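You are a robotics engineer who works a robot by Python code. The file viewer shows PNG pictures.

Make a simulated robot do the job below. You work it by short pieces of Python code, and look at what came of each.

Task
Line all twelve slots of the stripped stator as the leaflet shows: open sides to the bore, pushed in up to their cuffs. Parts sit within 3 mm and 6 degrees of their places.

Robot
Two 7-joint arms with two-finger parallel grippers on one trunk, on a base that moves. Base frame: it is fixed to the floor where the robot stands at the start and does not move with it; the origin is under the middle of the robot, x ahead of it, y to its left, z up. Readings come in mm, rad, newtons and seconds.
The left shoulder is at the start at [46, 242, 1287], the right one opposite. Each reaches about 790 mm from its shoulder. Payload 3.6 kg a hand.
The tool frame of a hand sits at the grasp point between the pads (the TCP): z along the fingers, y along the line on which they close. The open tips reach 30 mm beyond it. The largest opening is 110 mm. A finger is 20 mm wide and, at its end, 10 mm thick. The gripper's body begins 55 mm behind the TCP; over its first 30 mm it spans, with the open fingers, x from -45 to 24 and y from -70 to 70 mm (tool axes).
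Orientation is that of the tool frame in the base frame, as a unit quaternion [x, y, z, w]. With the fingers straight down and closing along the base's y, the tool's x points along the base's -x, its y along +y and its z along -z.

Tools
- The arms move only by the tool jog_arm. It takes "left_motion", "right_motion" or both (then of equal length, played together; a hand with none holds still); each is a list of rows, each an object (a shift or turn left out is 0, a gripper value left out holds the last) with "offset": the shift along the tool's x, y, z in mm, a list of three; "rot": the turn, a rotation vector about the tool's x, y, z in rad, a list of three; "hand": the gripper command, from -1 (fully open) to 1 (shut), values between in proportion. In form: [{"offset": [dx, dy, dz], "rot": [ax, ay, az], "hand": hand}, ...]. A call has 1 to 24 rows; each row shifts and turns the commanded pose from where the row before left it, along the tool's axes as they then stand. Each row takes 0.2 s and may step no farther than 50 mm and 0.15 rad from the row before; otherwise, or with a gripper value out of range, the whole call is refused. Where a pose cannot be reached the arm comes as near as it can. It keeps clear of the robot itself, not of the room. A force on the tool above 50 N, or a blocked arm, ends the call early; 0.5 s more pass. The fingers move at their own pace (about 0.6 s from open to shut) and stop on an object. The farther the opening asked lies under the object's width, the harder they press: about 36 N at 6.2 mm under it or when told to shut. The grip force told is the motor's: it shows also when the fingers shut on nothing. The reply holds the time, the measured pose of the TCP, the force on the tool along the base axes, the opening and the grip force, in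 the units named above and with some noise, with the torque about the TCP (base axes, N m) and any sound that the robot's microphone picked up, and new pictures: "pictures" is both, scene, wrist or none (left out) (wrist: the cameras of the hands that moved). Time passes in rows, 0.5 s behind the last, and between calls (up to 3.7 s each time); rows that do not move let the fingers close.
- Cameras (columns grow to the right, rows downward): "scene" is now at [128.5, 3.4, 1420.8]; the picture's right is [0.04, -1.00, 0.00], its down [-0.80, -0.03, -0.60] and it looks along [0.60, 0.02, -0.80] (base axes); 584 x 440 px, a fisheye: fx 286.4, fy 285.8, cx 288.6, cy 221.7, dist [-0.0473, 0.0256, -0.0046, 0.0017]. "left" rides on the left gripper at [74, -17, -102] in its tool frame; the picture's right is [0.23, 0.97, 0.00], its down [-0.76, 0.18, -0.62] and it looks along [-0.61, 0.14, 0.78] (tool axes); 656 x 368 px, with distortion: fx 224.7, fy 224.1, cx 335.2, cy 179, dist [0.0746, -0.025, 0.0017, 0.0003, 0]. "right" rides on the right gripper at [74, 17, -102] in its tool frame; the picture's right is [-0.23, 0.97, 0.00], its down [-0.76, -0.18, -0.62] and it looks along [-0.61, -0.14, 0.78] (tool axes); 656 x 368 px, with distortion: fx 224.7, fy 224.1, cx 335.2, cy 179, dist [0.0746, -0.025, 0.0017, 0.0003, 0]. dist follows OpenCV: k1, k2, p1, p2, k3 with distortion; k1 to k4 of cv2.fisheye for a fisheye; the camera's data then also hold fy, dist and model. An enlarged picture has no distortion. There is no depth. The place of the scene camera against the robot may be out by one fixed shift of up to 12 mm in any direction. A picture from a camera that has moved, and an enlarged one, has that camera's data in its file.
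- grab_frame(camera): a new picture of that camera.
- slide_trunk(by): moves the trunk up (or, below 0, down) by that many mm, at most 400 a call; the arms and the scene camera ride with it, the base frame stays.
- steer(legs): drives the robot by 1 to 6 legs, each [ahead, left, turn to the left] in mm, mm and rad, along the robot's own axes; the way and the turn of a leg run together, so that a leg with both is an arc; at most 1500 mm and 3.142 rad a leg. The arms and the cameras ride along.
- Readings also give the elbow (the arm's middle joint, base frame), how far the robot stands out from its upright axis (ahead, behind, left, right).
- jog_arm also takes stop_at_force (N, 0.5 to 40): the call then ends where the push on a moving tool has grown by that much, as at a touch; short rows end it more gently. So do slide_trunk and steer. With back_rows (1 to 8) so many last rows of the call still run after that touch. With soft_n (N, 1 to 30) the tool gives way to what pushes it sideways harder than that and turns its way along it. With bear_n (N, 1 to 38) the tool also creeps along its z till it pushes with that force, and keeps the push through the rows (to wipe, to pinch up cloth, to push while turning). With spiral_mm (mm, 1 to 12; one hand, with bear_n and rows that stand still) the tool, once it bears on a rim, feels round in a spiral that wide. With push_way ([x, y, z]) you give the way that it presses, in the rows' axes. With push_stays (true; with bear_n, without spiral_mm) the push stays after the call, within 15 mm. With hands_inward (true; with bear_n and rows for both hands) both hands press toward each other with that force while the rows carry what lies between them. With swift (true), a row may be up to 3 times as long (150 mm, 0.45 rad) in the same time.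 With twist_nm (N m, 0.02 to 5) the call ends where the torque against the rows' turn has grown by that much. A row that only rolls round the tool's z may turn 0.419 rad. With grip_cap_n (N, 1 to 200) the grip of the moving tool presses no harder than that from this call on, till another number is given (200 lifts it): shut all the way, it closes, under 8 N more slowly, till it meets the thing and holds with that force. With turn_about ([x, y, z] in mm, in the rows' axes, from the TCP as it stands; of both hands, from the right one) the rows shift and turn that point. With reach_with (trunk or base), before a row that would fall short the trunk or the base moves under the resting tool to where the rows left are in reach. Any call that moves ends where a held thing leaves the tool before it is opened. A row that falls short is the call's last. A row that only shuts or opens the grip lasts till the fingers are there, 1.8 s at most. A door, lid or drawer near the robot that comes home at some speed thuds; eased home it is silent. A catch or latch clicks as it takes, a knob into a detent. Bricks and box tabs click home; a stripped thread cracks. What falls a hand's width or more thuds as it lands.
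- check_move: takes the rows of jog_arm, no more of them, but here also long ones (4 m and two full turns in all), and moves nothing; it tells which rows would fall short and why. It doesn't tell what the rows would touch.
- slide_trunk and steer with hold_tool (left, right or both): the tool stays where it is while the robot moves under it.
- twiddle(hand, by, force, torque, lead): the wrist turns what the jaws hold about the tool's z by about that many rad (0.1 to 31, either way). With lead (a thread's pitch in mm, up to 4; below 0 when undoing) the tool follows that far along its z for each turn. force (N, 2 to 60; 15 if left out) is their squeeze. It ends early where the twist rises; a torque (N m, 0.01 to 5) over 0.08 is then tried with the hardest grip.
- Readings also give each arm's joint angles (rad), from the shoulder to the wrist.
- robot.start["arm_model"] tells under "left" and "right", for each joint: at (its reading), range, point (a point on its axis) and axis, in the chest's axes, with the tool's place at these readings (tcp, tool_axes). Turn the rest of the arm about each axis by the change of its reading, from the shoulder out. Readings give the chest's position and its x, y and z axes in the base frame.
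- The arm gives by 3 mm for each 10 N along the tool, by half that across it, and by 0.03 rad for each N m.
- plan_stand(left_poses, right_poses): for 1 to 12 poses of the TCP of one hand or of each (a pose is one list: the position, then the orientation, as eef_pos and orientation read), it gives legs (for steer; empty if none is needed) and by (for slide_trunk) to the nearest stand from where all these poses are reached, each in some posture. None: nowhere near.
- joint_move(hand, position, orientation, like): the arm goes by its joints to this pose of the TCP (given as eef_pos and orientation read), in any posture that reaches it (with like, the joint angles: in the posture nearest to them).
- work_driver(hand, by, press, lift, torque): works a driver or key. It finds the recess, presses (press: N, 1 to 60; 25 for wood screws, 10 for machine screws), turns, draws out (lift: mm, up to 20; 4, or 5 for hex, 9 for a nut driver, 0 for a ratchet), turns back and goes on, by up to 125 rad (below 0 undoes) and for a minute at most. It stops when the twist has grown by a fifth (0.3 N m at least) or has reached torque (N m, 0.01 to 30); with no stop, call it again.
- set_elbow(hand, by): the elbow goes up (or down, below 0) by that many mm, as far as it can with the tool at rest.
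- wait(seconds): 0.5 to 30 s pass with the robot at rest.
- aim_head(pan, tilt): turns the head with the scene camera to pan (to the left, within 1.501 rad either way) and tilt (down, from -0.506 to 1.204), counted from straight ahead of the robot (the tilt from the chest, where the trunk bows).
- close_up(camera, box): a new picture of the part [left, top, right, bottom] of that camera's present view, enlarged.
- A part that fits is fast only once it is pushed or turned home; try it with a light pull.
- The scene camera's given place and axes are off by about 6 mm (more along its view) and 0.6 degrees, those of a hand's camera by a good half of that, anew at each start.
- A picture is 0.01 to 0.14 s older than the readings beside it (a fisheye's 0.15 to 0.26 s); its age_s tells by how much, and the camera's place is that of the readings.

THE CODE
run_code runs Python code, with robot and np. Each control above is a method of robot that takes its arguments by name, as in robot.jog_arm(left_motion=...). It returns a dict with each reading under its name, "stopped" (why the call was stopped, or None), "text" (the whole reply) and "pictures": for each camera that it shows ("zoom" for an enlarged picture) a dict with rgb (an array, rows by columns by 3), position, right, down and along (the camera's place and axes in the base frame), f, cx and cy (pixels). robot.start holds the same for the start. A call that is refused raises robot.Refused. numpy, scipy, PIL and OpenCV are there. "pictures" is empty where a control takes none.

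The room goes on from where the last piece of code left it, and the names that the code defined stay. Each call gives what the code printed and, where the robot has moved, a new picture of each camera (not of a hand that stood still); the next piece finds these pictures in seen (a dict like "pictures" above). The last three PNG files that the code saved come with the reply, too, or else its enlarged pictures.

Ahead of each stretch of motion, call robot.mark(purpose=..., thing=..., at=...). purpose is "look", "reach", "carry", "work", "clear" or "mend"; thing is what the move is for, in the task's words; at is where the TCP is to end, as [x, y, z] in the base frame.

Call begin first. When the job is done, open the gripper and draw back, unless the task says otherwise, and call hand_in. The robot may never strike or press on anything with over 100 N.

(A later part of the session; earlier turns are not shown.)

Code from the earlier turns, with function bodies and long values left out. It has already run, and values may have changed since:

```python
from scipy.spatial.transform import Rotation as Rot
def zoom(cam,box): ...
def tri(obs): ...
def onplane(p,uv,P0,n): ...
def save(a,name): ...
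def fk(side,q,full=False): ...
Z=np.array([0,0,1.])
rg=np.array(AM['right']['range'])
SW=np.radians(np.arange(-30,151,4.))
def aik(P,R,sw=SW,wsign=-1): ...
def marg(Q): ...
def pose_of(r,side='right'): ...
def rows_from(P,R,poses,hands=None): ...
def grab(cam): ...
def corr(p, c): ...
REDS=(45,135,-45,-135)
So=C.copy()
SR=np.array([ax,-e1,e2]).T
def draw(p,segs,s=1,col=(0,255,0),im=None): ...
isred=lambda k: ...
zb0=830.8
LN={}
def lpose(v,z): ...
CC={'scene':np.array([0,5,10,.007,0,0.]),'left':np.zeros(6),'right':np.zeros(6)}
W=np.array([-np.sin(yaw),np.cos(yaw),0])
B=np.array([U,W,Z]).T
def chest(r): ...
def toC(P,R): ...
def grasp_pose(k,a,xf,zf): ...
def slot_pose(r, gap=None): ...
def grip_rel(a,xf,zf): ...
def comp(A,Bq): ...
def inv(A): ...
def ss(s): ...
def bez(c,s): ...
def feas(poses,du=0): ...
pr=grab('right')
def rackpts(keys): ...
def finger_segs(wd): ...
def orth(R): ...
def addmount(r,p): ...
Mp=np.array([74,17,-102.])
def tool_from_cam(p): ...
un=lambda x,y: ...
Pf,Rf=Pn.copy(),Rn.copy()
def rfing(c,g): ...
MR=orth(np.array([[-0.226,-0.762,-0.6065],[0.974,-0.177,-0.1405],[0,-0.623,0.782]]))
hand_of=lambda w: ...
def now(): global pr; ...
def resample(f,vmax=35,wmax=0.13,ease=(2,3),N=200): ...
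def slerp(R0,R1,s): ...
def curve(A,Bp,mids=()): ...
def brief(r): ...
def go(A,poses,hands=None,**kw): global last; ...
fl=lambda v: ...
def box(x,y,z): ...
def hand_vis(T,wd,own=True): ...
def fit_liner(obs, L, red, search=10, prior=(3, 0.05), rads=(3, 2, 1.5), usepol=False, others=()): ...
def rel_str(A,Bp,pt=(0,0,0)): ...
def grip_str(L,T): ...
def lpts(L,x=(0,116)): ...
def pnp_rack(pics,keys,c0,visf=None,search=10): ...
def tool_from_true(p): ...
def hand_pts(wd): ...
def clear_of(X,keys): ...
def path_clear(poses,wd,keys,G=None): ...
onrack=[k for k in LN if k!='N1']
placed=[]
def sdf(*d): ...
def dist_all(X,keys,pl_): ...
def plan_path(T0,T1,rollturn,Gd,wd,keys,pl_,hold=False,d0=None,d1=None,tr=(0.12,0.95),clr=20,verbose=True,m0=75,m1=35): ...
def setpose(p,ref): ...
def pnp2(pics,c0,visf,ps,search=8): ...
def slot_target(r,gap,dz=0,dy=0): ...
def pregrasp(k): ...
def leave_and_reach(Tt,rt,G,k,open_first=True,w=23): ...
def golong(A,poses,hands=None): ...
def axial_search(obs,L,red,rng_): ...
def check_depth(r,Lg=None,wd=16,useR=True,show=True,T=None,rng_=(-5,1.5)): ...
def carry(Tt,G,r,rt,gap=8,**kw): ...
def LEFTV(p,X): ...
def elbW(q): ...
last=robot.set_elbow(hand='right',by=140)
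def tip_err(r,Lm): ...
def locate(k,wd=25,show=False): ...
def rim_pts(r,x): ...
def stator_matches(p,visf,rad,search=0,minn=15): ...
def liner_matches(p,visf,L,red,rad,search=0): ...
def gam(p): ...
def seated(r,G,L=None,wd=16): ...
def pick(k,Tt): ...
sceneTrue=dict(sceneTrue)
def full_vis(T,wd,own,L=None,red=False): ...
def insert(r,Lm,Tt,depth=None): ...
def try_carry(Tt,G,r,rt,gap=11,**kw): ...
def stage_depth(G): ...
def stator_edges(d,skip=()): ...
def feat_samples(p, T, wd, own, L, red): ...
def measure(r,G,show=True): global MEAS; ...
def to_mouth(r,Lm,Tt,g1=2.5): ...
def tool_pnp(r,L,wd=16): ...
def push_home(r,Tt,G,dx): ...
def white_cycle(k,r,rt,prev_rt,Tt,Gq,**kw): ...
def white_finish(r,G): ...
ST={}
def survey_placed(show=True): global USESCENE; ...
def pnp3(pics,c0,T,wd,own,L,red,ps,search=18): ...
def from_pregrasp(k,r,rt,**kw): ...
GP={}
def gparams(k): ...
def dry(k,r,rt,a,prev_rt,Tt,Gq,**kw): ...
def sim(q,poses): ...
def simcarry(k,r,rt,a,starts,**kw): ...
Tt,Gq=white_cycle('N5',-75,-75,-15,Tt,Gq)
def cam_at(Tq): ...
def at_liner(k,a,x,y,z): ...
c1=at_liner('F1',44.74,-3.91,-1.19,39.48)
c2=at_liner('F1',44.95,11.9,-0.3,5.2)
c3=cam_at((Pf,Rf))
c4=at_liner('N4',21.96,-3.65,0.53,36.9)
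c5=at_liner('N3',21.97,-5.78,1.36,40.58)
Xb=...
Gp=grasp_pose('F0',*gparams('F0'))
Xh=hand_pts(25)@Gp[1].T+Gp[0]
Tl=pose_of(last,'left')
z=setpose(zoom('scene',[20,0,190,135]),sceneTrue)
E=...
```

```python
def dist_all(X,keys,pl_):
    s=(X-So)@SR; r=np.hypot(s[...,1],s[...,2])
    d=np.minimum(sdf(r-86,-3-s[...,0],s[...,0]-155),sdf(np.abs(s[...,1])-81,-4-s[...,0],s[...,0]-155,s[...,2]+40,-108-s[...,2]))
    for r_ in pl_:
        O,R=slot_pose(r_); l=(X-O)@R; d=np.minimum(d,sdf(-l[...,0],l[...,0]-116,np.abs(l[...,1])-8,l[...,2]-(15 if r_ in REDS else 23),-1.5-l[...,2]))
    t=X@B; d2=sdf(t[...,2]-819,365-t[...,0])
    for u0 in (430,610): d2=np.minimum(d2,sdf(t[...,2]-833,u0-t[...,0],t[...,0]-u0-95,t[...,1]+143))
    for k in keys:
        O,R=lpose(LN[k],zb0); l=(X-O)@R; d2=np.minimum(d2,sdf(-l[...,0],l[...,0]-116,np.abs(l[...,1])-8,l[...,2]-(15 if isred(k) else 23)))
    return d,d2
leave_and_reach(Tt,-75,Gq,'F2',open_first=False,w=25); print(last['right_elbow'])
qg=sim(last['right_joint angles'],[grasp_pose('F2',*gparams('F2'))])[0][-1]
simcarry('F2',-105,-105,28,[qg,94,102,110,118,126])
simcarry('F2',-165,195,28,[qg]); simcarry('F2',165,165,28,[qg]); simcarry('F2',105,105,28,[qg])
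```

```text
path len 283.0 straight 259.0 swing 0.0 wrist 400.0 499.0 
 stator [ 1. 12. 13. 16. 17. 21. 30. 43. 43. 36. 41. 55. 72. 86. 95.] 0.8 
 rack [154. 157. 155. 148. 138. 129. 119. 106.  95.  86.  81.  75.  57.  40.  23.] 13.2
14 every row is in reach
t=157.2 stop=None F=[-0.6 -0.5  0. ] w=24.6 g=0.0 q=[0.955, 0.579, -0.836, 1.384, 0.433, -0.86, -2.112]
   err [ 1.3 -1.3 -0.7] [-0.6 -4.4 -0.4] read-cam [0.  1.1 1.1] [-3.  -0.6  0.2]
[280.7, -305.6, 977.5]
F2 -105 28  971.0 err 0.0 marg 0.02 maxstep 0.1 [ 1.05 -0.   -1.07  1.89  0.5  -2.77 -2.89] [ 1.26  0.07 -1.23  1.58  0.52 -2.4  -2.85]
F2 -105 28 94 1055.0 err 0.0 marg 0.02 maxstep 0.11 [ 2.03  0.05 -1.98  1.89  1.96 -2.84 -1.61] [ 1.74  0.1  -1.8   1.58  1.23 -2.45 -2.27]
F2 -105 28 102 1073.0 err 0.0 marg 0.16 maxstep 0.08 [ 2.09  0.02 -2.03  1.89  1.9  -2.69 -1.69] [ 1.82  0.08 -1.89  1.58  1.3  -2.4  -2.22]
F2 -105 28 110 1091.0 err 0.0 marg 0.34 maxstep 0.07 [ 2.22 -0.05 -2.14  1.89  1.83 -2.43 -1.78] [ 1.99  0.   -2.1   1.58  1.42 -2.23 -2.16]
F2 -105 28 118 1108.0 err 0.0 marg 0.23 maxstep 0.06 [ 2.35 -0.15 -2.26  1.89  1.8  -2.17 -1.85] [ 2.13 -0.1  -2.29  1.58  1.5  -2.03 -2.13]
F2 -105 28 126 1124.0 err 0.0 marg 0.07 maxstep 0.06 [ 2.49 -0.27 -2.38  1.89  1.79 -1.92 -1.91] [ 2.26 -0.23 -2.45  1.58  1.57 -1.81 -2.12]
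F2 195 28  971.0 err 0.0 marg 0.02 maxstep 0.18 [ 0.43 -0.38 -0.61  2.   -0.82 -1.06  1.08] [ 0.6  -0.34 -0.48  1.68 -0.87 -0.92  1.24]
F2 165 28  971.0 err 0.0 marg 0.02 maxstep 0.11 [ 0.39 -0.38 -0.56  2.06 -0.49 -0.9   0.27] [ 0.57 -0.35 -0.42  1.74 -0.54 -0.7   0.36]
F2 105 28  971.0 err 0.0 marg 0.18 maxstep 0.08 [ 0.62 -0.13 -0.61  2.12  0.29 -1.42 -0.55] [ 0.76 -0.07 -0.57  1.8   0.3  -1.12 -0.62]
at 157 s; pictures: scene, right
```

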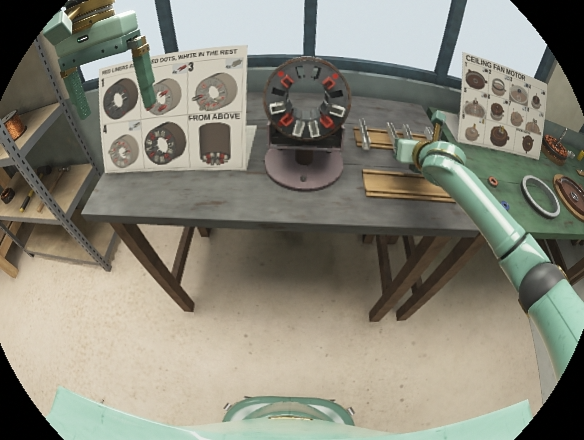

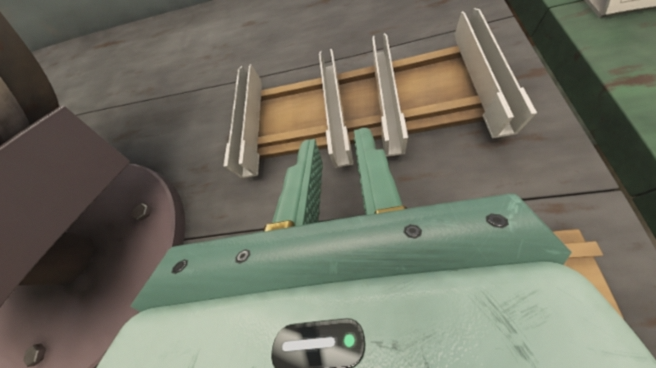

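```python
robot.mark(purpose='reach',thing='white liner',at=fl(grasp_pose('F2',*gparams('F2'))[0]))
last=robot.set_elbow(hand='right',by=140); print(brief(last),last['right_elbow'])
qg=sim(last['right_joint angles'],[grasp_pose('F2',*gparams('F2'))])[0][-1]; simcarry('F2',-105,-105,28,[qg]); assert elbW(qg)[2]>1075
Tt,Gq=from_pregrasp('F2',-105,-105)
```

```text
t=159.0 stop=None F=[ 0.2  0.3 -0.6] w=24.6 g=0.0 q=[1.607, 0.679, -1.946, 1.382, 0.353, -0.724, -1.241] [336.4, -306.2, 1110.0]
F2 -105 28  1086.0 err 0.0 marg 0.35 maxstep 0.08 [ 2.18 -0.03 -2.11  1.89  1.85 -2.51 -1.76] [ 1.94  0.03 -2.04  1.58  1.38 -2.28 -2.17]
locate F2 [-0.2  2.2  0.5  5.7 -1.  -0. ] 0.09 376 fingertip in liner [-4.97 -1.83 40.1 ] rpy [-0.25 27.74 -0.15]
t=161.0 stop=None F=[1.3 0.1 1. ] w=15.4 g=22.2 q=[1.531, 0.585, -1.929, 1.196, 0.281, -0.628, -1.23]
   err [1.6 1.  1.3] [-2.5 -0.2  0.6] read-cam [0.2 1.2 0.7] [0.6 1.1 2.2]
[(84, 99), (82, 96)] fingertip in liner [14.19 -0.15  9.08] rpy [ 0.46 27.92  0.75]
path len 420.0 straight 360.0 swing -0.03 wrist 360.0 528.0 
 stator [96. 92. 83. 69. 53. 49. 58. 76. 66. 51. 34. 22. 16. 13.  7.] 7.2 
 rack [ -2.  21.  40.  62.  71.  83.  97. 115. 138. 161. 176. 188. 199. 208. 208.] -2.1
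-105 20 every row is in reach
t=165.3 stop=None F=[ 0.1 -0.8  0.1] w=15.4 g=21.5 q=[2.229, -0.045, -2.131, 1.885, 1.817, -2.393, -1.827]
   err [ 1.1 -0.1  1.2] [3.  6.8 3.7] read-cam [0.5 0.2 1.3] [-0.3  0.7 -1.1]
pred  d=[-9.8   0.1   2.37] rot(deg)=[ 0.42 -0.39  0.67] [(71, 99), (75, 96)] fingertip in liner [13.83 -0.18  9.54] rpy [ 0.08 27.97  0.21]
right d=[-9.85  0.87  2.19] rot(deg)=[ 0.43 -0.4   0.71] (57, 69, 0.4) [-1.1 -0.6 -1.2 -0.1 -0.4 -0.5]
both  d=[-10.29   0.81   2.82] rot(deg)=[ 0.41 -0.32  0.74] [(65, 100), (79, 96), (60, 72)] (182, 199, 0.3) [-0.1  0.1  0.2  0.6  0.2 -0.6]
t=166.1 stop=None F=[ 0.2 -0.4 -0.2] w=15.4 g=21.6 q=[2.211, -0.045, -2.145, 1.864, 1.785, -2.395, -1.838]
   err [-0.3 -2.7  1.5] [-2.4 -2.4  1.6] read-cam [0.9 2.4 0.8] [-2.2  0.7 -0.6]
pred  d=[-3.09 -0.75 -0.21] rot(deg)=[-0.17 -0.15 -0.14] [(72, 98), (83, 96)] fingertip in liner [13.81 -0.18  9.54] rpy [ 0.1  28.12  0.21]
right d=[-2.39  0.24 -0.01] rot(deg)=[-0.24 -0.17  0.04] (67, 77, 0.5) [-1.1 -1.4 -1.3 -0.1 -0.2 -3.3]
both  d=[-2.43  0.22  0.05] rot(deg)=[-0.28 -0.16  0.04] [(71, 98), (82, 96), (54, 65)] (174, 185, 0.3) [-0.1  0.1  0.1  0.7  0.2 -0.8]
t=169.6 stop=None F=[-0.2 -0.9 -0.5] w=15.4 g=21.7 q=[2.014, -0.003, -2.107, 1.595, 1.447, -2.229, -2.142]
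   err [1.  0.  0.7] [ 5.6 -0.1 -0.1] read-cam [1.  0.4 2.6] [-2.4 -0.1  2.2]
force in slot axes [-0.335  0.825 -0.554] d=[-22.26  -0.88  -0.22] rot(deg)=[ 0.31 -0.1  -0.03]
pnp [-0.8  1.5 -0.6  2.3  0.8 -3.3] (229, 257, 0.4)
from hand pose d=[-23.55  -0.05   0.13] rot(deg)=[ 0.17 -0.25  0.09]
t=171.6 stop=None F=[-1.  -0.6  0.8] w=6.9 g=0.1 q=[2.063, 0.005, -2.114, 1.693, 1.552, -2.32, -2.033]
   err [ 1.1 -1.8  0.4] [-3.7 -6.3 -3.1] read-cam [1.3 1.3 1.5] [-1.5  3.1 -2.2]
t=173.8 stop=stopped in row 6 (right hand): the force on the tool changed by as much as was asked; the commanded pose now lies on the row's line, as far along as the tool got F=[-2.9 -1.2  3.8] w=5.6 g=0.0 q=[2.007, 0.002, -2.11, 1.58, 1.428, -2.224, -2.154]
   err [-5.3 -0.4  4.6] [-3.5 -9.  -3.6] read-cam [ 2.6  0.7 -0.3] [-3.8  0.1 -0.5]
force [-4.251 -2.42  -0.604]
pnp [-2.  -1.5 -0.5  0.3  0.8 -2.9] (225, 256, 0.4)
finger at [-0.18 -0.84  0.41]
at 174 s; pictures: scene, right, g.png, m.png, s.png
```

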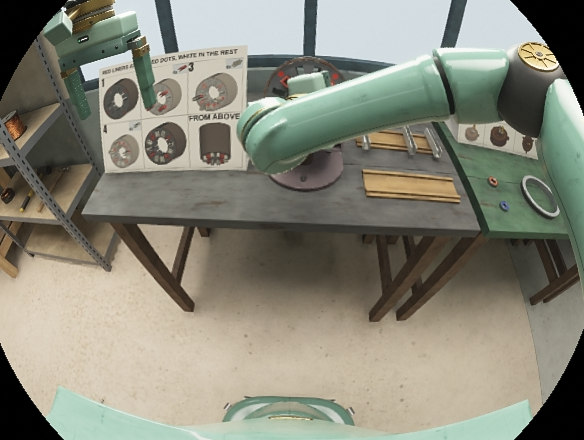

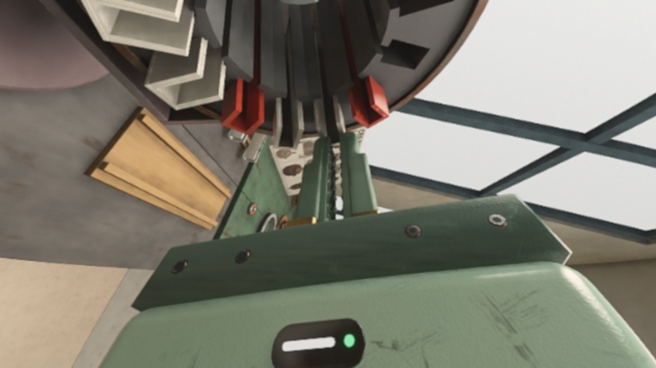

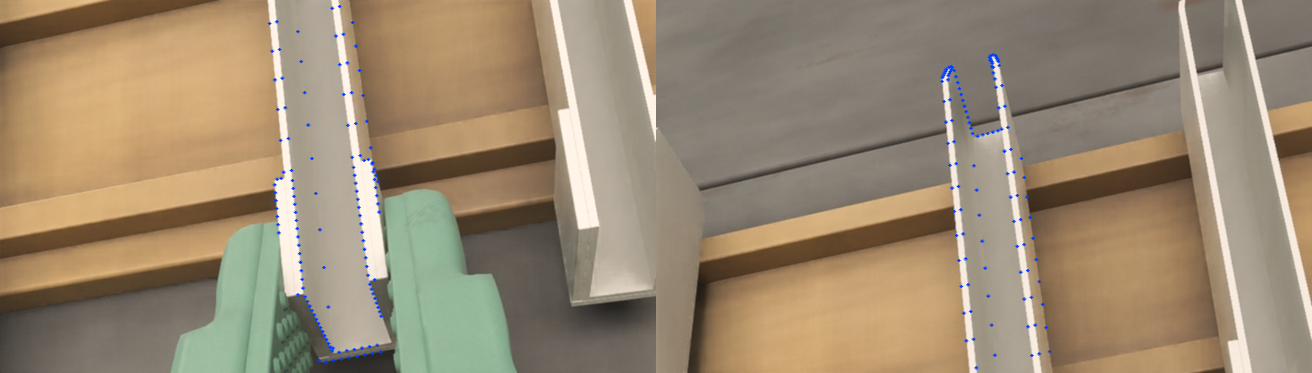

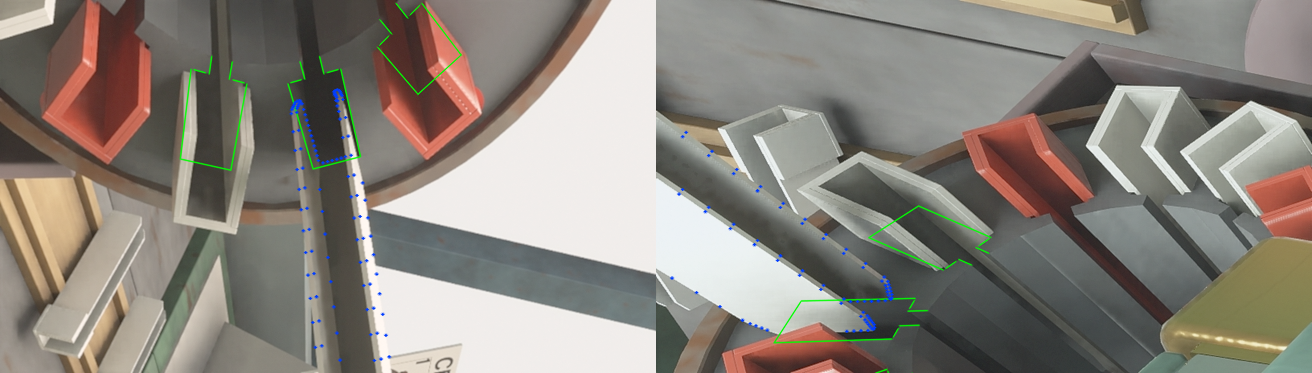

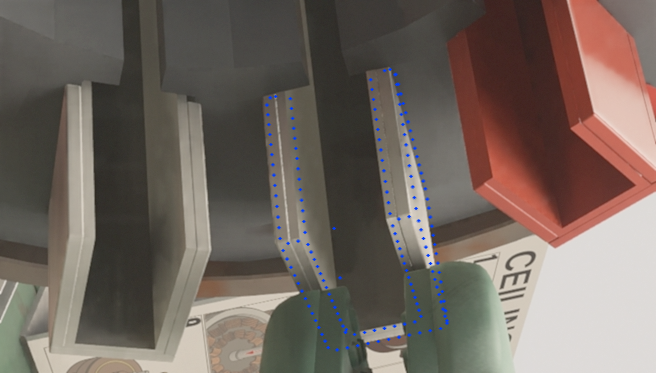

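```python
def simseq(seq,q,Tt,Gq,prev_rt):
    rack=list(onrack); pl_=list(placed)
    for k,r,rt in seq:
        Tp,d,Gp=pregrasp(k); G4=grip_rel(*gparams(k))
        f=plan_path(Tt,Tp,-prev_rt,Gq,25,rack,pl_,d0=-SR[:,0],d1=d,m0=50,m1=35,tr=(0.1,0.95),verbose=False); rack.remove(k)
        o1,w1=sim(q,[f(s) for s in np.linspace(0,1,50)]+[Gp])
        f2=plan_path(Gp,comp(slot_pose(r,11),G4),rt,G4,16,rack,pl_,hold=True,d0=Z,d1=-SR[:,0],clr=22,m1=70,verbose=False); pl_.append(r)
        o,w=sim(o1[-1],[f2(s) for s in np.linspace(0,1,50)]+[comp(slot_pose(r,g),G4) for g in np.linspace(5,-76,10)])
        print(k,rt,'reach',round(w1,3),marg(o1).min().round(2),np.abs(o1[:,5]).min().round(2),'| carry',round(w,3),marg(o).min().round(2),np.abs(o[:,5]).min().round(2),o[49].round(2),o[-1].round(2))
        q=o[-1]; Tt=comp(slot_pose(r,-75.2),G4); Gq=(G4[0]-[18.7,0,0],G4[1]); prev_rt=rt
for seq in ([('F3',-165,-165),('F0',165,165),('F5',105,105)],[('F0',-165,195),('F3',165,165),('F5',105,105)],[('F3',-165,195),('F0',105,105),('F5',165,165)]):
    simseq(seq,last['right_joint angles'],Tt,Gq,-105); print()
```

```text
F3 -165 reach 0.0 0.4 0.62 | carry 0.0 0.03 0.62 [ 2.09  0.06 -2.13  2.    1.24 -2.52 -2.85] [ 2.15 -0.09 -2.4   1.69  1.01 -1.99 -2.97]
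F0 165 reach 0.0 0.03 0.84 | carry 0.0 0.19 0.84 [ 0.91  0.15 -1.03  2.06 -0.21 -1.55  1.19] [ 1.01  0.17 -1.04  1.75 -0.28 -1.3   1.3 ]
F5 105 reach 0.0 0.02 0.36 | carry 0.0 0.02 0.24 [ 1.59  0.42 -1.57  2.12  0.48 -1.47  0.73] [ 1.6   0.39 -1.63  1.8   0.32 -1.12  0.66]

F0 195 reach 0.0 0.4 0.83 | carry 0.0 0.21 0.8 [ 0.66 -0.11 -0.81  2.   -0.57 -1.46  1.43] [ 0.79 -0.08 -0.76  1.68 -0.6  -1.28  1.58]
F3 165 reach 0.0 0.08 0.48 | carry 0.0 0.06 0.6 [ 1.29  0.3  -1.39  2.06  0.1  -1.87  1.68] [ 1.38  0.29 -1.47  1.75 -0.   -1.56  1.77]
F5 105 reach 0.0 0.02 0.36 | carry 0.0 0.02 0.24 [ 1.59  0.42 -1.57  2.12  0.48 -1.47  0.73] [ 1.6   0.39 -1.63  1.8   0.32 -1.12  0.66]

F3 195 reach 0.0 0.4 0.62 | carry 0.0 0.22 0.62 [ 0.67 -0.1  -0.82  2.   -0.56 -1.48  1.44] [ 0.8  -0.07 -0.77  1.68 -0.59 -1.29  1.59]
F0 105 reach 0.0 0.02 0.41 | carry 0.0 0.02 0.73 [ 1.96  0.36 -1.94  2.12  0.51 -1.44  1.11] [ 1.91  0.31 -2.01  1.8   0.32 -1.11  1.06]
F5 165 reach 0.0 0.02 0.36 | carry 0.0 0.03 0.36 [ 1.26  0.29 -1.36  2.06  0.08 -1.85  1.65] [ 1.35  0.29 -1.44  1.75 -0.02 -1.55  1.74]
at 174 s; pictures: none, as the robot has not moved
```

```python
leave_and_reach(Tt,-105,Gq,'F0',open_first=False,w=25)
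Tt=locate('F0',show=True)
z=zoom('scene',[300,90,400,190])
```

```text
path len 278.0 straight 220.0 swing 0.06 wrist 432.0 508.0 
 stator [ 0. 11. 11.  6. 15. 23. 32. 38. 27. 22. 20. 20. 20. 15.  9.] 0.2 
 rack [165. 167. 163. 156. 149. 144. 127. 112. 100.  93.  88.  80.  63.  44.  25.] 13.2
18 every row is in reach
t=177.8 stop=None F=[ 0.2 -0.2  0.2] w=24.9 g=0.1 q=[1.548, 0.476, -1.843, 1.323, 0.476, -0.949, -1.223]
   err [ 2.2 -1.3  0.2] [ 4.6  2.6 -0.6] read-cam [0.7 1.2 0.8] [1.  2.1 2.6]
locate F0 [0.  1.  0.  1.  1.2 1.1] 0.1 147 fingertip in liner [-3.63 -1.32 39.37] rpy [ 0.25 28.12 -0.01]
at 178 s; pictures: scene, right, l.png
```

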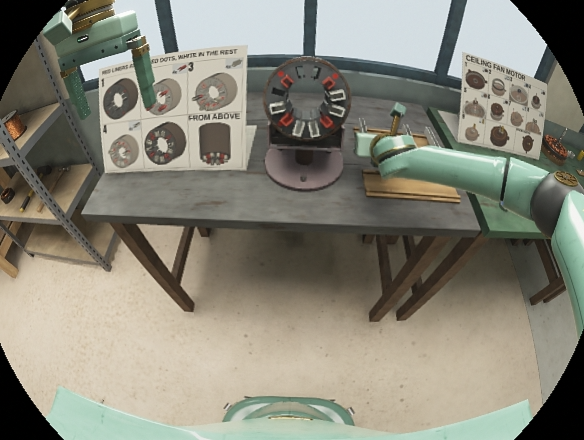

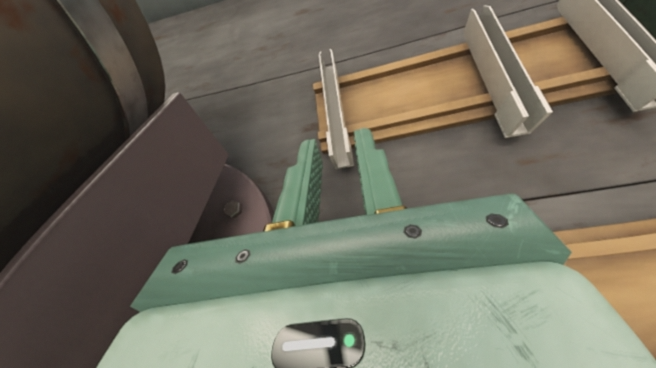

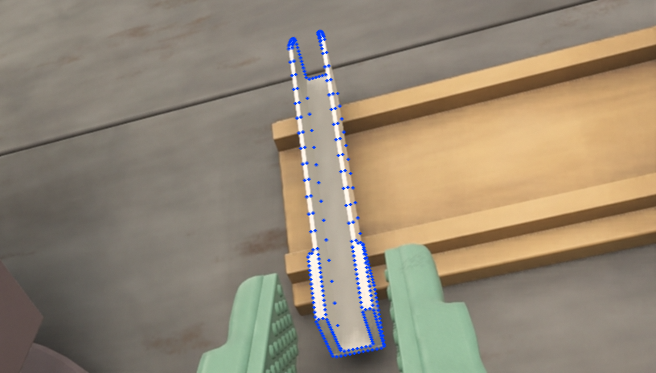

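```python
def resample2(f,vmax,wmax,ease):
    poses=resample(f,vmax,wmax,ease)
    if len(poses)<=24: return [poses]
    for sp in np.arange(0.3,0.7,0.02):
        b=resample(lambda s:f(sp+(1-sp)*s),vmax,wmax,(1,ease[1]))
        if len(b)<=24: return [resample(lambda s:f(sp*s),vmax,wmax,(ease[0],1)),b]
def run_parts(A,parts,end,hands=None):
    poses=sum(parts,[]); sub=poses[::-1][::2][::-1] if len(poses)>22 else poses
    ck=robot.check_move(right_motion=rows_from(*A,sub+[end]))['text']; print([len(p_) for p_ in parts],ck); assert ck.startswith('every')
    for i,p_ in enumerate(parts):
        T=go(A,p_,([None]*2+[hands]*(len(p_)-2)) if (hands is not None and i==0) else None); assert last['stopped'] is None; A=p_[-1]
    return T
def carry_plan(Tt,G,r,rt,gap=11,**kw): return plan_path(Tt,comp(slot_target(r,gap,0.7),G),rt,G,16,onrack,placed,hold=True,d0=Z,d1=-SR[:,0],**kw)
def carry(Tt,G,r,rt,gap=11,f=None,**kw):
    f=f or carry_plan(Tt,G,r,rt,gap,**kw)
    robot.mark(purpose='carry',thing='white liner',at=fl(f(1.0)[0]))
    return run_parts(Tt,resample2(f,40,0.145,(3,6)),comp(slot_pose(r,-76),G))
def leave_and_reach(Tt,rt,G,k,open_first=False,w=25):
    Tp,d,Gp=pregrasp(k)
    f=plan_path(Tt,Tp,-rt,G,w,onrack,placed,d0=-SR[:,0],d1=d,m0=90,m1=35,tr=(0.12,0.92),clr=24)
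    robot.mark(purpose='reach',thing='white liner',at=fl(Gp[0]))
    return run_parts(Tt,resample2(f,42,0.145,(2,3)),Gp,hand_of(w))
Tt,G=pick('F0',Tt)
f=carry_plan(Tt,G,-165,195,gap=13,clr=24,m1=80,tr=(0.14,0.92))
o,w=sim(last['right_joint angles'],[f(s) for s in np.linspace(0,1,50)]); print(w,marg(o).min(),o[-1],min(elbW(q)[2] for q in o))
for s in np.linspace(0,1,17):
    Lq=comp(f(s),inv(G)); print(((Lq[0]+Lq[1]@[116,0,11]-So)@SR).round(),end=' ')
```

```text
t=179.8 stop=None F=[-0.1 -0.5  0. ] w=15.7 g=22.1 q=[1.487, 0.396, -1.85, 1.141, 0.394, -0.84, -1.223]
   err [-1.2  0.1  0.8] [-2.9 -4.3  0.7] read-cam [2.6 0.5 0.5] [-2.   0.3 -4. ]
[(82, 99), (85, 99)] fingertip in liner [13.52 -0.18  8.93] rpy [-0.03 28.1  -0.04]
path len 480.0 straight 363.0 swing -0.09 wrist 299.0 537.0 
 stator [ 7. 12. 23. 33. 50. 77. 78. 74. 57. 39. 25. 21. 20. 19.  9.] 6.8 
 rack [ -2.  26.  53.  81. 107. 122. 142. 171. 168. 154. 165. 188. 204. 203. 192.] -1.8
3.140267356612848e-05 0.211912008804223 [ 0.654 -0.114 -0.817  2.005 -0.578 -1.466  1.426] 886.6072110780118
[ 256. -160.  -91.] [ 243. -164.  -69.] [ 222. -174.  -50.] [ 197. -184.  -32.] [ 168. -192.  -15.] [ 138. -196.    2.] [ 107. -194.   17.] [  76. -184.   31.] [  47. -168.   43.] [  21. -147.   53.] [  -2. -120.   60.] [-21. -93.  64.] [-34. -66.  65.] [-42. -44.  63.] [-41. -27.  59.] [-32. -17.  56.] [-13. -14.  54.]
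at 180 s; pictures: scene, right, g.png
```

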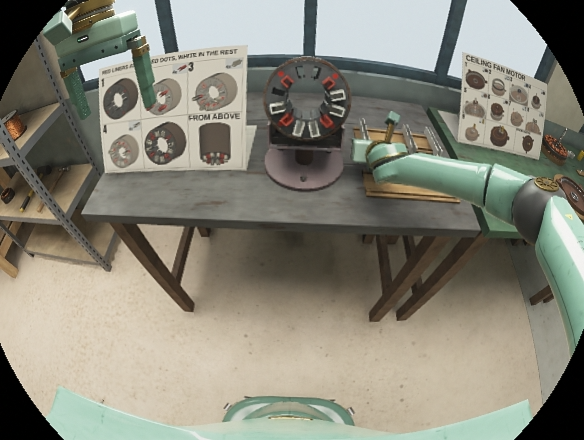

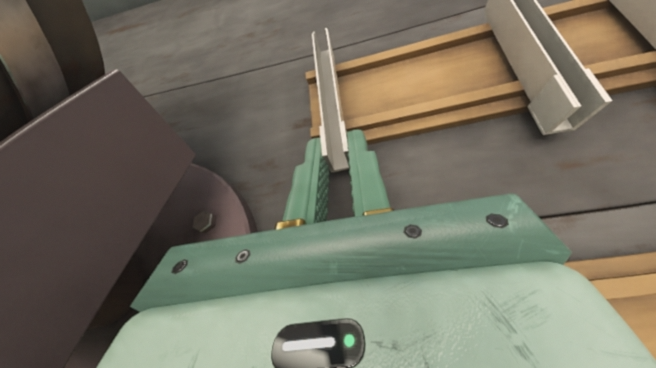

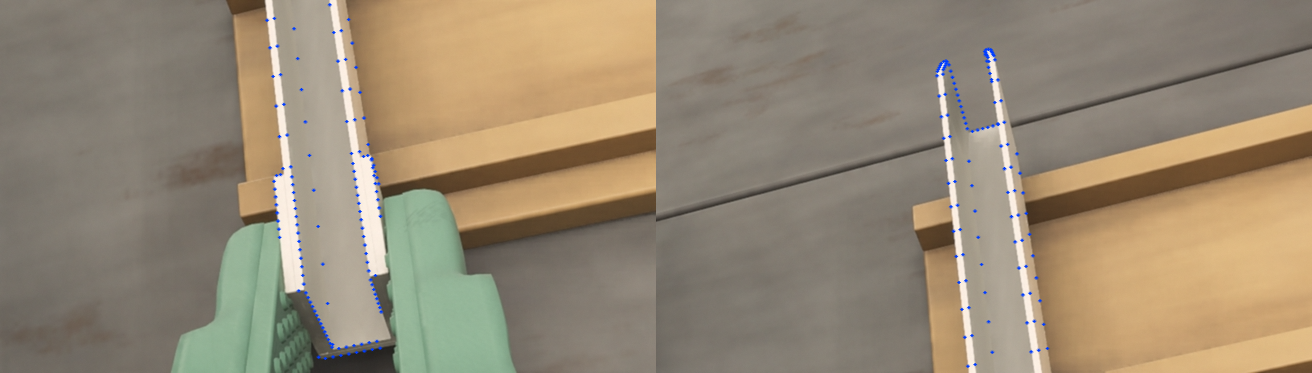

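```python
carry(Tt,G,-165,195,f=f)
Tt,Gq=white_finish(-165,G)
```

```text
[8, 24] every row is in reach
t=181.8 stop=None F=[ 0.1 -0.3  0.2] w=15.6 g=22.2 q=[1.648, 0.892, -1.663, 1.852, 0.654, -0.899, -0.993]
   err [-1.5  0.  -1. ] [ 1.9 -1.   4.8] read-cam [1.9 1.1 1.5] [-2.8  0.1  0.6]
t=187.1 stop=None F=[-0.1  0.   0.1] w=15.6 g=22.6 q=[0.663, -0.11, -0.817, 2.011, -0.565, -1.47, 1.421]
   err [-1.3 -0.3  1.8] [-0.1 -1.8  4.6] read-cam [ 1.1 -0.6 -0.2] [-2.8 -1.7  0.3]
pred  d=[-14.24  -0.42   0.92] rot(deg)=[-0.23 -0.1  -0.26] [(77, 101), (83, 96)] fingertip in liner [13.13 -0.22  9.35] rpy [ 0.12 28.24  0.03]
right d=[-13.67   0.57   2.24] rot(deg)=[-0.3  -0.13 -0.15] (135, 147, 0.5) [-1.6 -1.6 -2.3  0.2  0.2 -2.2]
both  d=[-13.75   0.54   2.35] rot(deg)=[-0.32 -0.08 -0.15] [(74, 101), (80, 96), (32, 35)] (218, 224, 0.3) [-0.   0.1  0.1  0.5  0.1 -0.5]
t=187.9 stop=None F=[ 0.9 -0.6  0.1] w=15.6 g=22.5 q=[0.675, -0.113, -0.803, 1.967, -0.576, -1.449, 1.445]
   err [-0.  -1.   2.2] [ 4.8  0.3 -3.1] read-cam [1.5 0.6 0. ] [ 0.1  0.3 -1. ]
pred  d=[-3.12  0.74  0.32] rot(deg)=[ 0.3  -0.02  0.08] [(90, 101), (85, 96)] fingertip in liner [13.16 -0.21  9.31] rpy [ 0.14 28.26  0.04]
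right d=[-2.63  1.    2.02] rot(deg)=[ 0.25 -0.06  0.15] (126, 150, 0.5) [-1.  -1.8 -2.8  0.4  0.2 -1.6]
both  d=[-2.65  0.98  2.05] rot(deg)=[ 0.25 -0.03  0.14] [(89, 101), (85, 96), (32, 40)] (190, 196, 0.3) [ 0.   0.1  0.1  0.3  0.2 -0.4]
t=188.5 stop=None F=[0.1 0.6 0.1] w=15.6 g=22.1 q=[0.681, -0.11, -0.801, 1.963, -0.565, -1.442, 1.435]
   err [1.7 0.4 2. ] [-4.2  0.4  5. ] read-cam [0.1 0.6 0. ] [-1.6  2.1  0.4]
pred  d=[-0.41 -1.36  0.3 ] rot(deg)=[-0.32 -0.06 -0.17] [(88, 101), (74, 80)] fingertip in liner [13.18 -0.2   9.3 ] rpy [ 0.14 28.25  0.04]
right d=[-0.62 -0.02  1.22] rot(deg)=[-0.29 -0.07 -0.15] (118, 142, 0.4) [-1.8 -0.7 -2.2  0.1 -0.7 -0.1]
both  d=[-0.75 -0.03  1.3 ] rot(deg)=[-0.28 -0.02 -0.14] [(87, 101), (87, 96), (26, 40)] (166, 172, 0.3) [-0.1  0.1  0.1  0.4  0.1 -0.3]
t=192.0 stop=None F=[-0.3 -0.5  1.1] w=15.6 g=22.9 q=[0.787, -0.096, -0.75, 1.695, -0.604, -1.29, 1.562]
   err [0.5 1.  2.8] [ 2.9  1.1 -3.9] read-cam [1.8 0.  0.5] [ 0.4  0.2 -1.5]
force in slot axes [-0.821  0.103 -0.93 ] d=[-22.86  -1.57  -2.43] rot(deg)=[ 0.23 -0.02  0.16]
pnp [-1.5 -1.2 -2.5 -2.4  0.5 -1.7] (202, 247, 0.4)
from hand pose d=[-23.    -0.7    0.42] rot(deg)=[0.18 0.1  0.27]
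t=194.2 stop=None F=[-0.3  0.3 -0.5] w=4.6 g=0.1 q=[0.764, -0.086, -0.764, 1.792, -0.562, -1.344, 1.52]
   err [ 1.3 -0.2  3.2] [ 4.5 -0.7  8.2] read-cam [-0.3  1.9  0.9] [-2.   1.1 -5.3]
t=196.3 stop=stopped in row 5 (right hand): the force on the tool changed by as much as was asked; the commanded pose now lies on the row's line, as far along as the tool got F=[-1.4 -1.6  0.3] w=4.6 g=0.1 q=[0.803, -0.086, -0.747, 1.684, -0.588, -1.276, 1.562]
   err [-5.7  0.1  6.5] [ 2.9 -1.7  4.5] read-cam [ 2.6  1.  -1.6] [-1.8  2.4 -0.3]
force [-1.904  0.984  0.124]
pnp [-1.6 -3.1 -2.2  0.9  0.2 -1.3] (203, 249, 0.4)
finger at [-0.39 -0.53 -0.43]
at 196 s; pictures: scene, right, m.png, s.png
```

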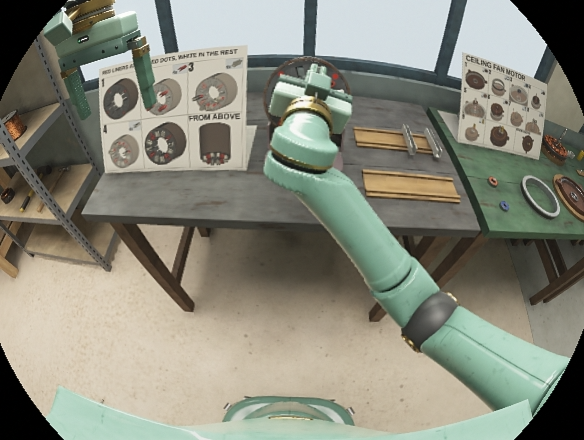

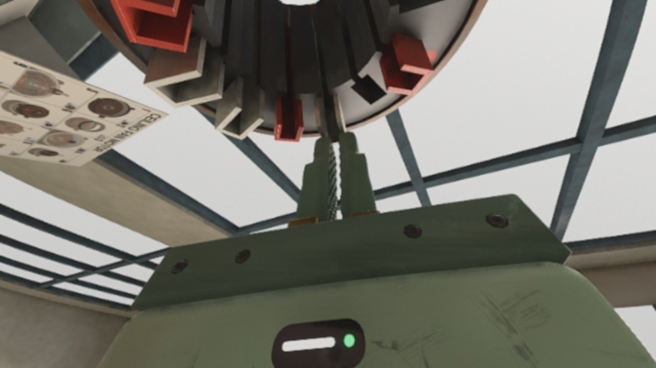

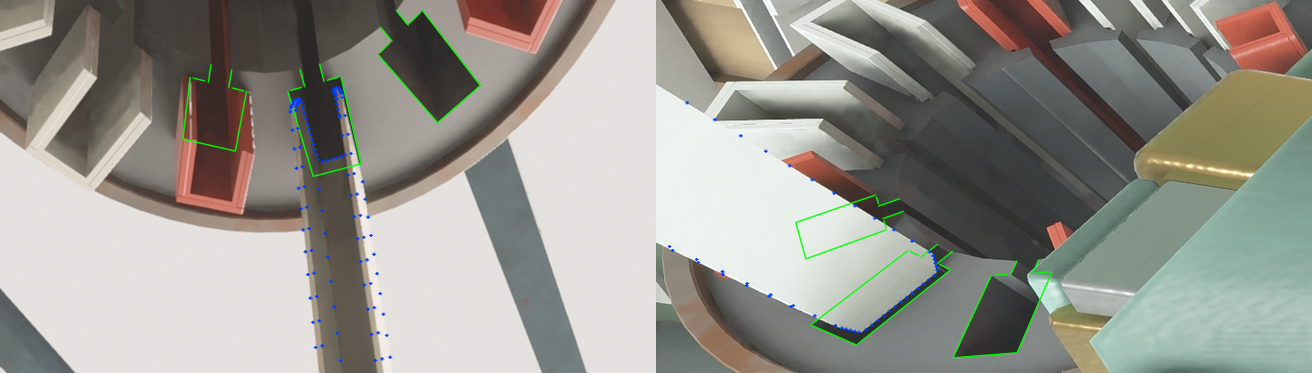

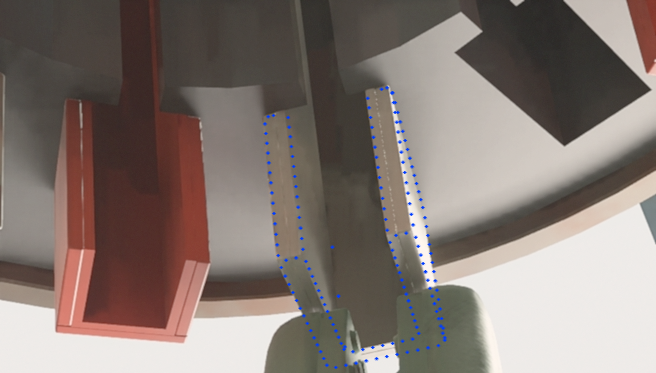

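```python
def from_pregrasp(k,r,rt):
    Tt=locate(k)
    Tt,G=pick(k,Tt); ST.update(Tt=Tt,G=G,stage='picked')
    f=carry_plan(Tt,G,r,rt,gap=13,clr=24,m1=90,tr=(0.14,0.92))
    o,w=sim(last['right_joint angles'],[f(s) for s in np.linspace(0,1,50)]); print('sim',round(w,3),marg(o).min().round(2),o[-1]); assert w<0.01 and marg(o[-1])>0.1
    carry(Tt,G,r,rt,f=f); ST.update(stage='carried')
    return white_finish(r,G)
leave_and_reach(Tt,195,Gq,'F3')
Tt,Gq=from_pregrasp('F3',165,165)
```

```text
path len 406.0 straight 352.0 swing 0.01 wrist 368.0 503.0 
 stator [  0.  23.  33.  34.  28.  27.  39.  53.  78.  92. 100.  96. 104. 119. 131.] 0.3 
 rack [137. 144. 143. 135. 120.  90.  77.  87. 109.  98.  90.  87.  74.  52.  28.] 13.2
[6, 24] every row is in reach
t=197.9 stop=None F=[ 0.4  0.6 -1. ] w=24.8 g=0.1 q=[0.73, 0.396, -0.805, 2.021, -0.394, -1.117, 1.241]
   err [ 1.1 -1.6  3.2] [-2.5  3.9 -0.4] read-cam [0.1 0.9 0.4] [-2.8 -1.1 -1.6]
t=203.0 stop=None F=[ 1.  -0.2 -0.3] w=24.8 g=0.0 q=[1.74, 0.677, -2.169, 1.361, 0.335, -0.689, -1.056]
   err [ 1.3 -1.5  3.2] [-3.5  0.6  3.2] read-cam [0.7 1.4 1. ] [ 0.5 -0.1  2. ]
locate F3 [ 0.9  0.4 -0.9 -0.3 -0.2 -0.9] 0.09 259 fingertip in liner [-4.47 -2.29 43.24] rpy [-0.24 28.04  0.12]
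t=204.7 stop=None F=[-0.1  0.3 -0.3] w=15.7 g=17.0 q=[1.63, 0.583, -2.136, 1.159, 0.264, -0.6, -1.025]
   err [ 1.7  0.9 -0.7] [ 4.5  2.  -5. ] read-cam [ 0.8 -0.3  1.4] [-1.5  2.9  5.9]
[(86, 101), (82, 98)] fingertip in liner [14.32 -0.2   7.53] rpy [-0.14 28.19  0.11]
path len 535.0 straight 450.0 swing -0.09 wrist 295.0 532.0 
 stator [133. 126. 109.  88.  69.  72.  65.  57.  44.  30.  25.  24.  24.  22.   9.] 6.6 
 rack [ -0.  32.  62.  92. 121. 140. 161. 189. 210. 203. 195. 199. 204. 202. 187.] -0.4
sim 0.0 0.2 [ 1.098  0.24  -1.205  2.063 -0.061 -1.728  1.439]
[7, 23] every row is in reach
t=206.6 stop=None F=[ 0.  -0.1  0. ] w=15.6 g=22.6 q=[1.944, 0.754, -2.07, 1.745, 0.658, -0.901, -0.93]
   err [ 0.8  2.1 -0.5] [-0.8 -0.7 -3.9] read-cam [2.1 1.1 0.5] [ 0.3 -1.3  1.2]
t=211.6 stop=None F=[ 0.1  0.4 -0.8] w=15.6 g=22.8 q=[1.107, 0.237, -1.203, 2.053, -0.058, -1.724, 1.438]
   err [2.2 0.1 1.2] [ 2.2 -3.1 -1.4] read-cam [0.  0.7 0.1] [-1.3  1.3 -1. ]
pred  d=[-10.91   0.72   0.14] rot(deg)=[0.01 0.02 0.09] [(92, 102), (87, 96)] fingertip in liner [13.98 -0.19  7.89] rpy [ 0.02 28.33  0.18]
right d=[-10.59   0.15   1.79] rot(deg)=[-0.05 -0.02  0.15] (61, 65, 0.5) [-0.2 -1.7 -2.9  0.6  0.4 -1.5]
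both  d=[-10.66   0.1    1.94] rot(deg)=[-0.09  0.01  0.14] [(88, 104), (82, 96), (52, 61)] (111, 114, 0.3) [-0.3  0.1  0.5  0.3  0.  -0.3]
t=212.3 stop=None F=[-0.1  0.1  1.3] w=15.6 g=23.0 q=[1.117, 0.237, -1.201, 2.021, -0.063, -1.693, 1.442]
   err [2.2 2.9 3.9] [ 0.   0.2 -0.2] read-cam [-0.6 -0.3  0.9] [-1.6  0.4 -2.1]
pred  d=[-1.59 -1.5  -2.51] rot(deg)=[ 0.02 -0.04  0.01] [(92, 102), (84, 96)] fingertip in liner [13.96 -0.19  7.93] rpy [ 0.01 28.36  0.18]
right d=[-3.3   0.26  0.74] rot(deg)=[-0.07 -0.09  0.15] (63, 68, 0.5) [-2.4 -0.1 -4.8  0.4  0.3 -3.1]
both  d=[-3.4   0.22  0.89] rot(deg)=[-0.09 -0.04  0.15] [(90, 104), (79, 96), (47, 65)] (67, 68, 0.4) [-0.4 -0.   0.5  0.  -0.  -0.4]
t=215.8 stop=None F=[-0.9  0.4 -1.8] w=15.6 g=22.2 q=[1.204, 0.246, -1.251, 1.751, -0.131, -1.459, 1.539]
   err [2.4 1.  2.9] [ 8.4  2.7 -1.9] read-cam [1.6 0.3 1.9] [-3.5  1.7 -0.8]
force in slot axes [-0.012 -1.194  1.669] d=[-21.86   0.13  -3.65] rot(deg)=[ 0.49 -0.14 -0.1 ]
pnp [-0.4 -0.6 -2.3  3.2 -1.4 -3.5] (141, 184, 0.4)
from hand pose d=[-21.79   0.18  -0.97] rot(deg)=[ 0.46 -0.36  0.08]
t=217.8 stop=None F=[-0.2  0.7 -0.2] w=4.8 g=0.2 q=[1.183, 0.255, -1.23, 1.841, -0.101, -1.517, 1.492]
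   err [0.6 0.7 2.7] [-3.   2.9  8.4] read-cam [ 0.9  0.9 -0. ] [-2.  -0.5 -2.3]
t=220.1 stop=stopped in row 6 (right hand): the force on the tool changed by as much as was asked; the commanded pose now lies on the row's line, as far along as the tool got F=[-2.  -2.3  0.9] w=4.8 g=0.6 q=[1.211, 0.248, -1.255, 1.735, -0.136, -1.433, 1.532]
   err [-4.1  2.2  3. ] [-3.1  0.8  7.9] read-cam [-0.  -0.   0.6] [-0.6  0.3 -0.5]
force [-2.887  1.255  0.434]
pnp [-1.2 -0.1 -3.   2.8 -1.8 -2.6] (151, 185, 0.4)
finger at [-0.45 -0.82  1.16]
at 220 s; pictures: scene, right, g.png, m.png, s.png
```

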